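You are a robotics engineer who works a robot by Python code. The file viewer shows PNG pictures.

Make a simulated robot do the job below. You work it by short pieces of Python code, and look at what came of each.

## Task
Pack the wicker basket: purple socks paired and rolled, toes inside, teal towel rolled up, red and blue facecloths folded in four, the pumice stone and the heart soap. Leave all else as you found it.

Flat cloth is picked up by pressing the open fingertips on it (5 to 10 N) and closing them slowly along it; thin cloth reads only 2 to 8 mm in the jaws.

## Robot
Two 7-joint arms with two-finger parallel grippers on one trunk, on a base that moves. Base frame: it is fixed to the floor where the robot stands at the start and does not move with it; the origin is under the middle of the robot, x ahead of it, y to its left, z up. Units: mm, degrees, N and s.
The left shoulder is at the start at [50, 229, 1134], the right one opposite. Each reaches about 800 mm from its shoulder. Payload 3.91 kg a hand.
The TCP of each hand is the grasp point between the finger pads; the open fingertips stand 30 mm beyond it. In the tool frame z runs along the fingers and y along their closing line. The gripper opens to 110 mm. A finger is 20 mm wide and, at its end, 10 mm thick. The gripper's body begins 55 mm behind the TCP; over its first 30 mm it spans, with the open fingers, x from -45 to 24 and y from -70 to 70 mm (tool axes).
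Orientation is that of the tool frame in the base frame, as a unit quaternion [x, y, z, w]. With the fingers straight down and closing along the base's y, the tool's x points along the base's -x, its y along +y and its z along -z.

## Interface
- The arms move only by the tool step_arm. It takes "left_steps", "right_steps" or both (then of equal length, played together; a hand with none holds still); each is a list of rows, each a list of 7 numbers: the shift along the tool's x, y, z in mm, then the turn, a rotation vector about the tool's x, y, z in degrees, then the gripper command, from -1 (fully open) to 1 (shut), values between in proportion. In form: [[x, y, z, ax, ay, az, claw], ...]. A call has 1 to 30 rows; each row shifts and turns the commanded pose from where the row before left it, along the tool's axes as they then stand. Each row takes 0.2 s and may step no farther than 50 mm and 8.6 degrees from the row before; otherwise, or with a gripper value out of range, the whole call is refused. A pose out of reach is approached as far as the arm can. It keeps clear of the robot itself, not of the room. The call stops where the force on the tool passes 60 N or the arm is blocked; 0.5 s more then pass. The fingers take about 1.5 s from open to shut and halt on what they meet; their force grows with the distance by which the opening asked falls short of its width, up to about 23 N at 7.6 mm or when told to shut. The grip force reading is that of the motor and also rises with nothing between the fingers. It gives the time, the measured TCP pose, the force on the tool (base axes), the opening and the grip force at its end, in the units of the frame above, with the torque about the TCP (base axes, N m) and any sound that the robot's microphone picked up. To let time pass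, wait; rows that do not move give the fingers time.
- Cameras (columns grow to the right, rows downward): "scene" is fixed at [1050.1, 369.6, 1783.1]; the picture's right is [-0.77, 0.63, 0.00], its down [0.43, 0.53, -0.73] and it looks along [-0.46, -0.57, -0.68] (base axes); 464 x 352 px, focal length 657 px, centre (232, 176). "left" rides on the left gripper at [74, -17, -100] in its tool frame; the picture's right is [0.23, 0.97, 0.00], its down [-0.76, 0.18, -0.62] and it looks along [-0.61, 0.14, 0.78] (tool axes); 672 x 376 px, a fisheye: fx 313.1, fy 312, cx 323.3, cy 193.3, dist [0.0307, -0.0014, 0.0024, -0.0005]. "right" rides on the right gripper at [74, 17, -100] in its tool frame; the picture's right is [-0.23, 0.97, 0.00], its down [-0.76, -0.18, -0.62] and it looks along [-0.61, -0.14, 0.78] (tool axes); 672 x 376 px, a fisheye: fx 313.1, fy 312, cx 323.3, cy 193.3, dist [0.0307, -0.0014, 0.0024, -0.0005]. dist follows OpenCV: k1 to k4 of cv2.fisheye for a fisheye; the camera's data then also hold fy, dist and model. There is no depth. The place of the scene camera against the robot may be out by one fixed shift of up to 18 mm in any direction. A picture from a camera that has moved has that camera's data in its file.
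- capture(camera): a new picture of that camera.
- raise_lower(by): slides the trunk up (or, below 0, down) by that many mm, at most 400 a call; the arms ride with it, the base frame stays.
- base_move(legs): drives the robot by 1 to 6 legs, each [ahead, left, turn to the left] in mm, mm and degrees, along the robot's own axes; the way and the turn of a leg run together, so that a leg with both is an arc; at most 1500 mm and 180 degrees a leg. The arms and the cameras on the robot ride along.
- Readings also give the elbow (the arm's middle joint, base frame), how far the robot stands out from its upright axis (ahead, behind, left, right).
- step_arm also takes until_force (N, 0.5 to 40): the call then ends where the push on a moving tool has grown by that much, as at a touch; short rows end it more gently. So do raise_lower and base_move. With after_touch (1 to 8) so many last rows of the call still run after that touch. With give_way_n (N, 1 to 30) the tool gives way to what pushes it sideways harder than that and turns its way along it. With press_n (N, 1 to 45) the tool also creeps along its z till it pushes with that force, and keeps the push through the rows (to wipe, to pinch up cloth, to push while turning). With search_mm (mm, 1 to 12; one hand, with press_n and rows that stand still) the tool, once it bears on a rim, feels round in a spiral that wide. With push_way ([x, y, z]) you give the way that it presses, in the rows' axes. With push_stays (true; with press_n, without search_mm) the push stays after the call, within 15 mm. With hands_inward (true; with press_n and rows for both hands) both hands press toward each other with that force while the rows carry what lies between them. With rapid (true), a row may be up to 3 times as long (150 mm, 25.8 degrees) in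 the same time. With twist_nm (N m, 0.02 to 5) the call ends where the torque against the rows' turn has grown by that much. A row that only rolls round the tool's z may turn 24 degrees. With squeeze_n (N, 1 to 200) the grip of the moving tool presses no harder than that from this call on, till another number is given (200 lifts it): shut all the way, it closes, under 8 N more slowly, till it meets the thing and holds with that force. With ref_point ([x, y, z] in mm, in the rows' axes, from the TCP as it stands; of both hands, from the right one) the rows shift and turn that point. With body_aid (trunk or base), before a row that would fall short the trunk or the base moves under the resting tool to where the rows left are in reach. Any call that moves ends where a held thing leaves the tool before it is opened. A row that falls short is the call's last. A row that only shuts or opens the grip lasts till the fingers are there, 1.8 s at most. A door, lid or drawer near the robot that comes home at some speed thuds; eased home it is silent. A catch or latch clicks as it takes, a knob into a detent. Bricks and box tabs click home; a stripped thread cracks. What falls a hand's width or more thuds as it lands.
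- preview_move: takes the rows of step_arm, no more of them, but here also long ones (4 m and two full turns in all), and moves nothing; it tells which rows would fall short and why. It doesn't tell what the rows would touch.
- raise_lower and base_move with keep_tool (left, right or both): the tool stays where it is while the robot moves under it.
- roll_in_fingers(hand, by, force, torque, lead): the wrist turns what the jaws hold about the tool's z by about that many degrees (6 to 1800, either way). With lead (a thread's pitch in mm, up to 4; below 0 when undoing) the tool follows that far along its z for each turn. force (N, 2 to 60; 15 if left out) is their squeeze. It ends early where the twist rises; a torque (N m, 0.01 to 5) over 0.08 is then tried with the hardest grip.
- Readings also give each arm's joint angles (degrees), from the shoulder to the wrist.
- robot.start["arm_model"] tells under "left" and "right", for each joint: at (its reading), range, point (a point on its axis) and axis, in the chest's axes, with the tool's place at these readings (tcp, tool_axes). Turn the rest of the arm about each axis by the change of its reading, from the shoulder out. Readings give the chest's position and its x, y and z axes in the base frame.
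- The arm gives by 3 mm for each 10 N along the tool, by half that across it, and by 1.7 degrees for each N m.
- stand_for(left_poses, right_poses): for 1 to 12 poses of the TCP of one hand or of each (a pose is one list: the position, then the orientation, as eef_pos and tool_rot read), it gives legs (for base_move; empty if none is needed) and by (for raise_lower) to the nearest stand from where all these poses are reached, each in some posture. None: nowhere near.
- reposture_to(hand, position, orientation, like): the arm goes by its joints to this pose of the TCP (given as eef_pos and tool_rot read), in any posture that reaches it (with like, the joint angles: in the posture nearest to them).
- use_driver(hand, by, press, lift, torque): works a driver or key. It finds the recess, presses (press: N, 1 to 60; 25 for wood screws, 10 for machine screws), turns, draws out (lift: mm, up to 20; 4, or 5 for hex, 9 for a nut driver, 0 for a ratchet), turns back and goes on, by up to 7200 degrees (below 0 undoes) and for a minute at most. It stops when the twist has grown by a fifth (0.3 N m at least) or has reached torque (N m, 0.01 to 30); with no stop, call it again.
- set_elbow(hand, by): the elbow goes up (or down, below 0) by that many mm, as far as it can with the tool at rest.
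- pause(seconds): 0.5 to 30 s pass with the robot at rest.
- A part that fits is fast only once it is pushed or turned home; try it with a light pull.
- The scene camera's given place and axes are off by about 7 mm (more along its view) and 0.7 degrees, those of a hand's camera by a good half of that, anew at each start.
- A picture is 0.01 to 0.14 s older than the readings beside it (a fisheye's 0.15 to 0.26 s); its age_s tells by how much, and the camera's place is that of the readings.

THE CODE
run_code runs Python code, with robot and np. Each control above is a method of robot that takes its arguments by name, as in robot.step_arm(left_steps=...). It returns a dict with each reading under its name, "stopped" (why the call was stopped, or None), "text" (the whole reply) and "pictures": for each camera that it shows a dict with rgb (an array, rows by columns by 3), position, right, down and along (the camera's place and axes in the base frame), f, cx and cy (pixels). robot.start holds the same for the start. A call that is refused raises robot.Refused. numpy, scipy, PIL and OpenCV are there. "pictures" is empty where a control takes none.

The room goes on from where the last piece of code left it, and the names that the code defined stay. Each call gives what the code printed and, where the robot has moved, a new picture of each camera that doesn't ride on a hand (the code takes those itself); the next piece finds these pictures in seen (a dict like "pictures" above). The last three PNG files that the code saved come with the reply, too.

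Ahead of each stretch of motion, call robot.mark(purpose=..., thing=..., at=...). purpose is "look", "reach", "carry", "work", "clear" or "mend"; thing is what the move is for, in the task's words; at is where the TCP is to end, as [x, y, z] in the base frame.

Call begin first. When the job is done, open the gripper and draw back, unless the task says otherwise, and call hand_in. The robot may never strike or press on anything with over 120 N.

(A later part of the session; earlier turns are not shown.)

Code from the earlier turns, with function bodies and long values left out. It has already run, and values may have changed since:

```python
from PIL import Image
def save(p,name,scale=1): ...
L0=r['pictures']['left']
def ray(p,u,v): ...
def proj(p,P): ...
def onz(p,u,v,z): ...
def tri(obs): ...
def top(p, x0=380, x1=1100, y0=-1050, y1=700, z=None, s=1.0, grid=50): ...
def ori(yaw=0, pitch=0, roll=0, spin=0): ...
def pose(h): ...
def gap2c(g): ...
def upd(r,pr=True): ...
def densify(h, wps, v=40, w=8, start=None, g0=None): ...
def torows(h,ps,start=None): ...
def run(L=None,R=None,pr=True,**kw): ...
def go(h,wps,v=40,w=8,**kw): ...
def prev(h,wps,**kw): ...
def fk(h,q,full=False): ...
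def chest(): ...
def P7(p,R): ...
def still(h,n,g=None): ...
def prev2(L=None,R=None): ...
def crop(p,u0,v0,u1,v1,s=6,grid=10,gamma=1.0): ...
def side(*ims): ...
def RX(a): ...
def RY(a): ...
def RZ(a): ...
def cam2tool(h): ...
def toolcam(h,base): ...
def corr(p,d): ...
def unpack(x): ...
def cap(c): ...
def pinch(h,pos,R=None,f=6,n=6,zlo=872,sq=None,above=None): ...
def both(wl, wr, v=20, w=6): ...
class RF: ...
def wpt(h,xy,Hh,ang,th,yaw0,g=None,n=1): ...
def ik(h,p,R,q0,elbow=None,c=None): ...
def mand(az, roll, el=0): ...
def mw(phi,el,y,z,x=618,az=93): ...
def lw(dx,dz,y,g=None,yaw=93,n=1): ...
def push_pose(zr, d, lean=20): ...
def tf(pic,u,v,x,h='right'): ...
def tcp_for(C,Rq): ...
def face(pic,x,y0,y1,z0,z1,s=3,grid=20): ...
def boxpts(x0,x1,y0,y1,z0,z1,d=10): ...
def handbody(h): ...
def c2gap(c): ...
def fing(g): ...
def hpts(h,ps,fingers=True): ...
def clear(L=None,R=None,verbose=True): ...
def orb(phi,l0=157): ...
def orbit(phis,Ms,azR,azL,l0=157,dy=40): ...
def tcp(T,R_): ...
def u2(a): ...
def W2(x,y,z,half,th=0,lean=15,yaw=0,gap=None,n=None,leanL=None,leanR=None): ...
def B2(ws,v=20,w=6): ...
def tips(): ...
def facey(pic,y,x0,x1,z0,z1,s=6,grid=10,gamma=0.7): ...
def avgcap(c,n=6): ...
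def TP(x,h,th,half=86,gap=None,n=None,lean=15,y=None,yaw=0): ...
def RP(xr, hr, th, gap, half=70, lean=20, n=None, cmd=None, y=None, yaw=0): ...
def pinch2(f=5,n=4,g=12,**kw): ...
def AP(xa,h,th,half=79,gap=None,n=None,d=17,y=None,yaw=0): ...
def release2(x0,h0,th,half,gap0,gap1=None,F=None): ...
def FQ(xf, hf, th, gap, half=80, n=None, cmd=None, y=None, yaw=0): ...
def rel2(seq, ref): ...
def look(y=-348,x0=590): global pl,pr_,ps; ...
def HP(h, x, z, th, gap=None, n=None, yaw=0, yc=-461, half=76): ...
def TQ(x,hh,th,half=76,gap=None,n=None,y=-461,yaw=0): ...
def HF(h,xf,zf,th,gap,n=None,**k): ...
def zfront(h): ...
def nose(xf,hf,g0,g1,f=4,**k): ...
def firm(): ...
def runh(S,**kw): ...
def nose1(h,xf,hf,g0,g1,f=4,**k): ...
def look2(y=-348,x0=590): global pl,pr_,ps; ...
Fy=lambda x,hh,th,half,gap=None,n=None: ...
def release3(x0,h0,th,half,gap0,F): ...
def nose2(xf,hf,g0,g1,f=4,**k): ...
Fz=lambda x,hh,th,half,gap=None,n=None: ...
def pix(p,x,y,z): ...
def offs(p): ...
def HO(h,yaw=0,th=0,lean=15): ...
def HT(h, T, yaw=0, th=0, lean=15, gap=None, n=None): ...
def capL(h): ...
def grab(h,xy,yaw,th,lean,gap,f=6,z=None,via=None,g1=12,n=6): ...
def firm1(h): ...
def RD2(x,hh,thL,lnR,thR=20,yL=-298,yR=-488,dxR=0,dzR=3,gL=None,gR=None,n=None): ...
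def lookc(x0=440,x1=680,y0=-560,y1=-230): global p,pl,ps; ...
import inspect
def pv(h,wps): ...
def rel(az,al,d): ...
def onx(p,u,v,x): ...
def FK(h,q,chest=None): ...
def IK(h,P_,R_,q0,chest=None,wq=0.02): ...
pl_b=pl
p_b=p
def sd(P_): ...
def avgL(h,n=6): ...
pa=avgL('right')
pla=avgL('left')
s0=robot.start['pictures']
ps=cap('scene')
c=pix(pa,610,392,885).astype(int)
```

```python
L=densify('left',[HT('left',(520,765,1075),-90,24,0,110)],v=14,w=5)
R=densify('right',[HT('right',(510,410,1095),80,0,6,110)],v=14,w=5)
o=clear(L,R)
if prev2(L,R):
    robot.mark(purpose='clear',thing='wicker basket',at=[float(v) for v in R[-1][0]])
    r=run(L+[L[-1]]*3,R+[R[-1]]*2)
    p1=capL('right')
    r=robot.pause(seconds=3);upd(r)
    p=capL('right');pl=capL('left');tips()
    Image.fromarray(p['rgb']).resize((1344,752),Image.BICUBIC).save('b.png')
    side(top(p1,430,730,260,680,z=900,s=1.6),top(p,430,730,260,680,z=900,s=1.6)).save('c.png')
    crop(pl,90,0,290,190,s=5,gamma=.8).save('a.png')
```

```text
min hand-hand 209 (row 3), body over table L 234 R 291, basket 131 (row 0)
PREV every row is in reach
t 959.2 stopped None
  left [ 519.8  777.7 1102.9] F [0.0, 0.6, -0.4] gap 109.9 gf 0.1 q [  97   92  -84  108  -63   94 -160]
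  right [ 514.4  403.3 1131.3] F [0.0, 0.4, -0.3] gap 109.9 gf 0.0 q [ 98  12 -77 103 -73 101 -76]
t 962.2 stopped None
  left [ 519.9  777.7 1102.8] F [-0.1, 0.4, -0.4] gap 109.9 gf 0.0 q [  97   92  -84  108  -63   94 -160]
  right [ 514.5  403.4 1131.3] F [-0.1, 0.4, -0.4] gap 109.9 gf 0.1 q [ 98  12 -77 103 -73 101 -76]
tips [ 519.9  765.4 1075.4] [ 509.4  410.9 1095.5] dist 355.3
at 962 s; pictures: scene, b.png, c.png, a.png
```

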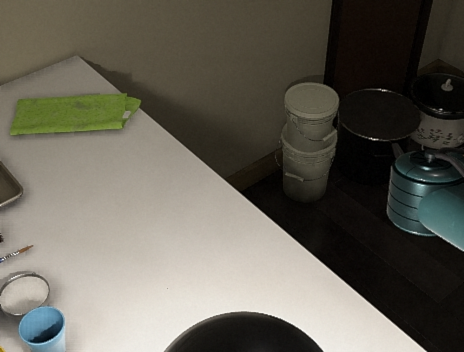

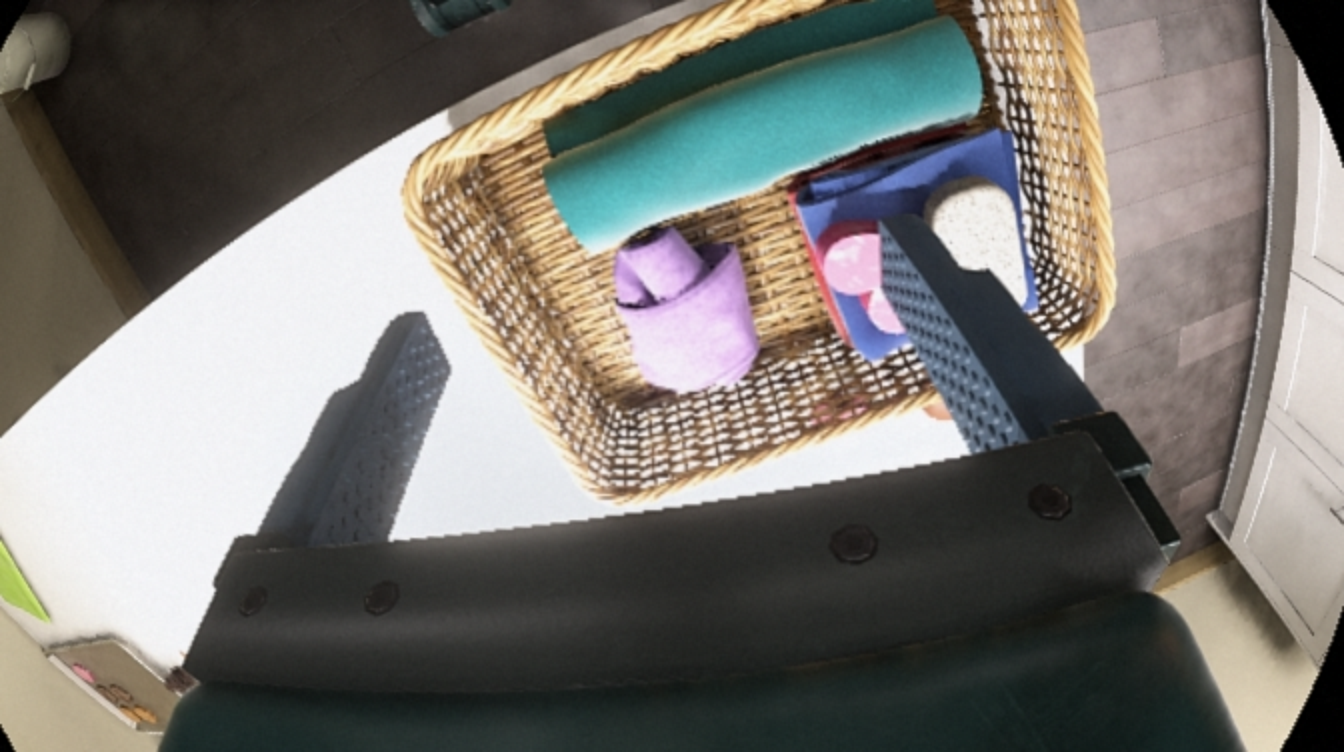

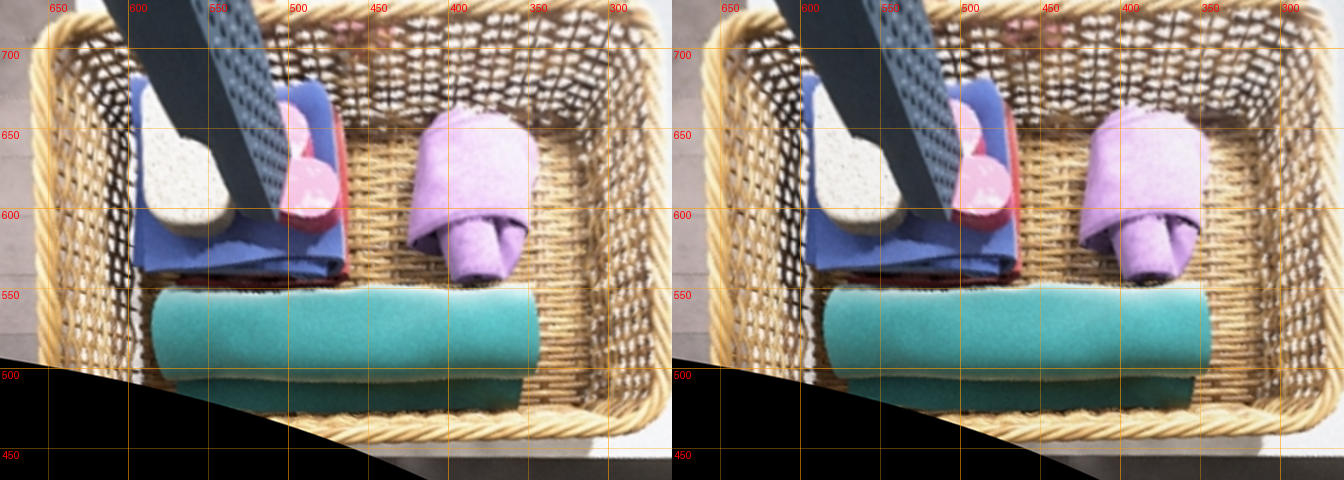

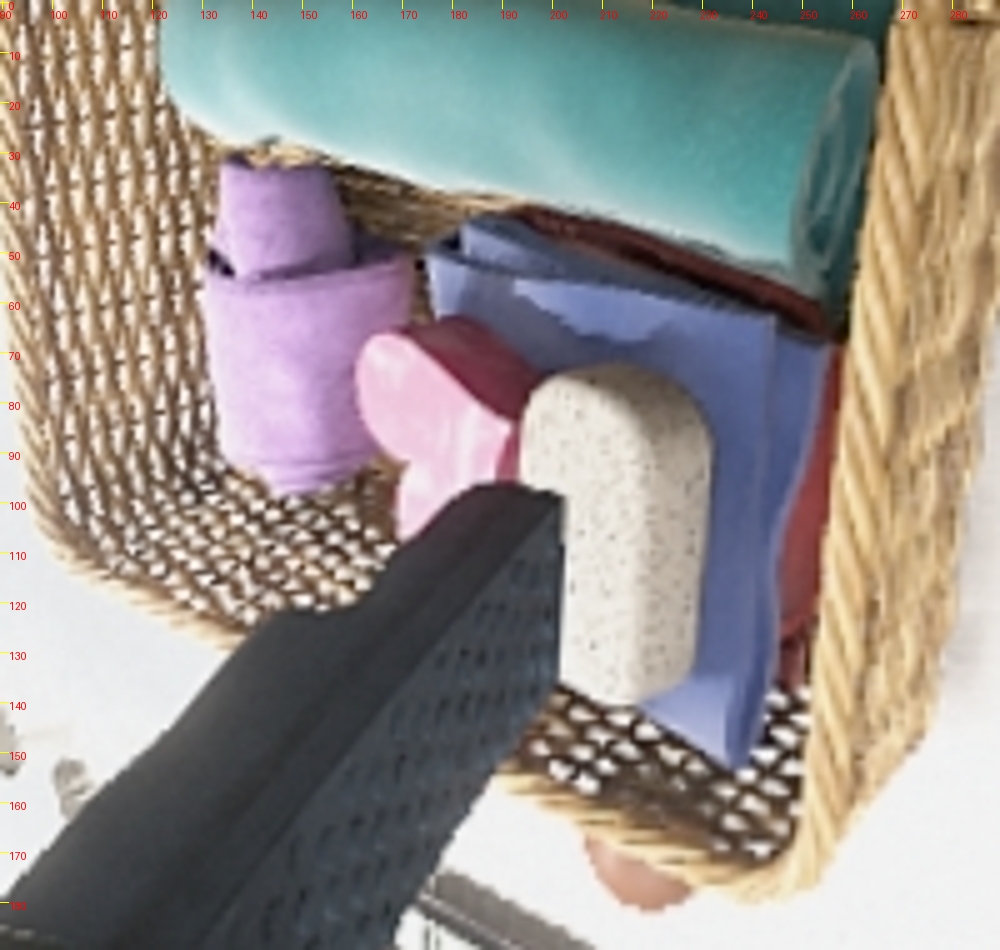

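Request:
hand_in()

```text
Handed in.
```

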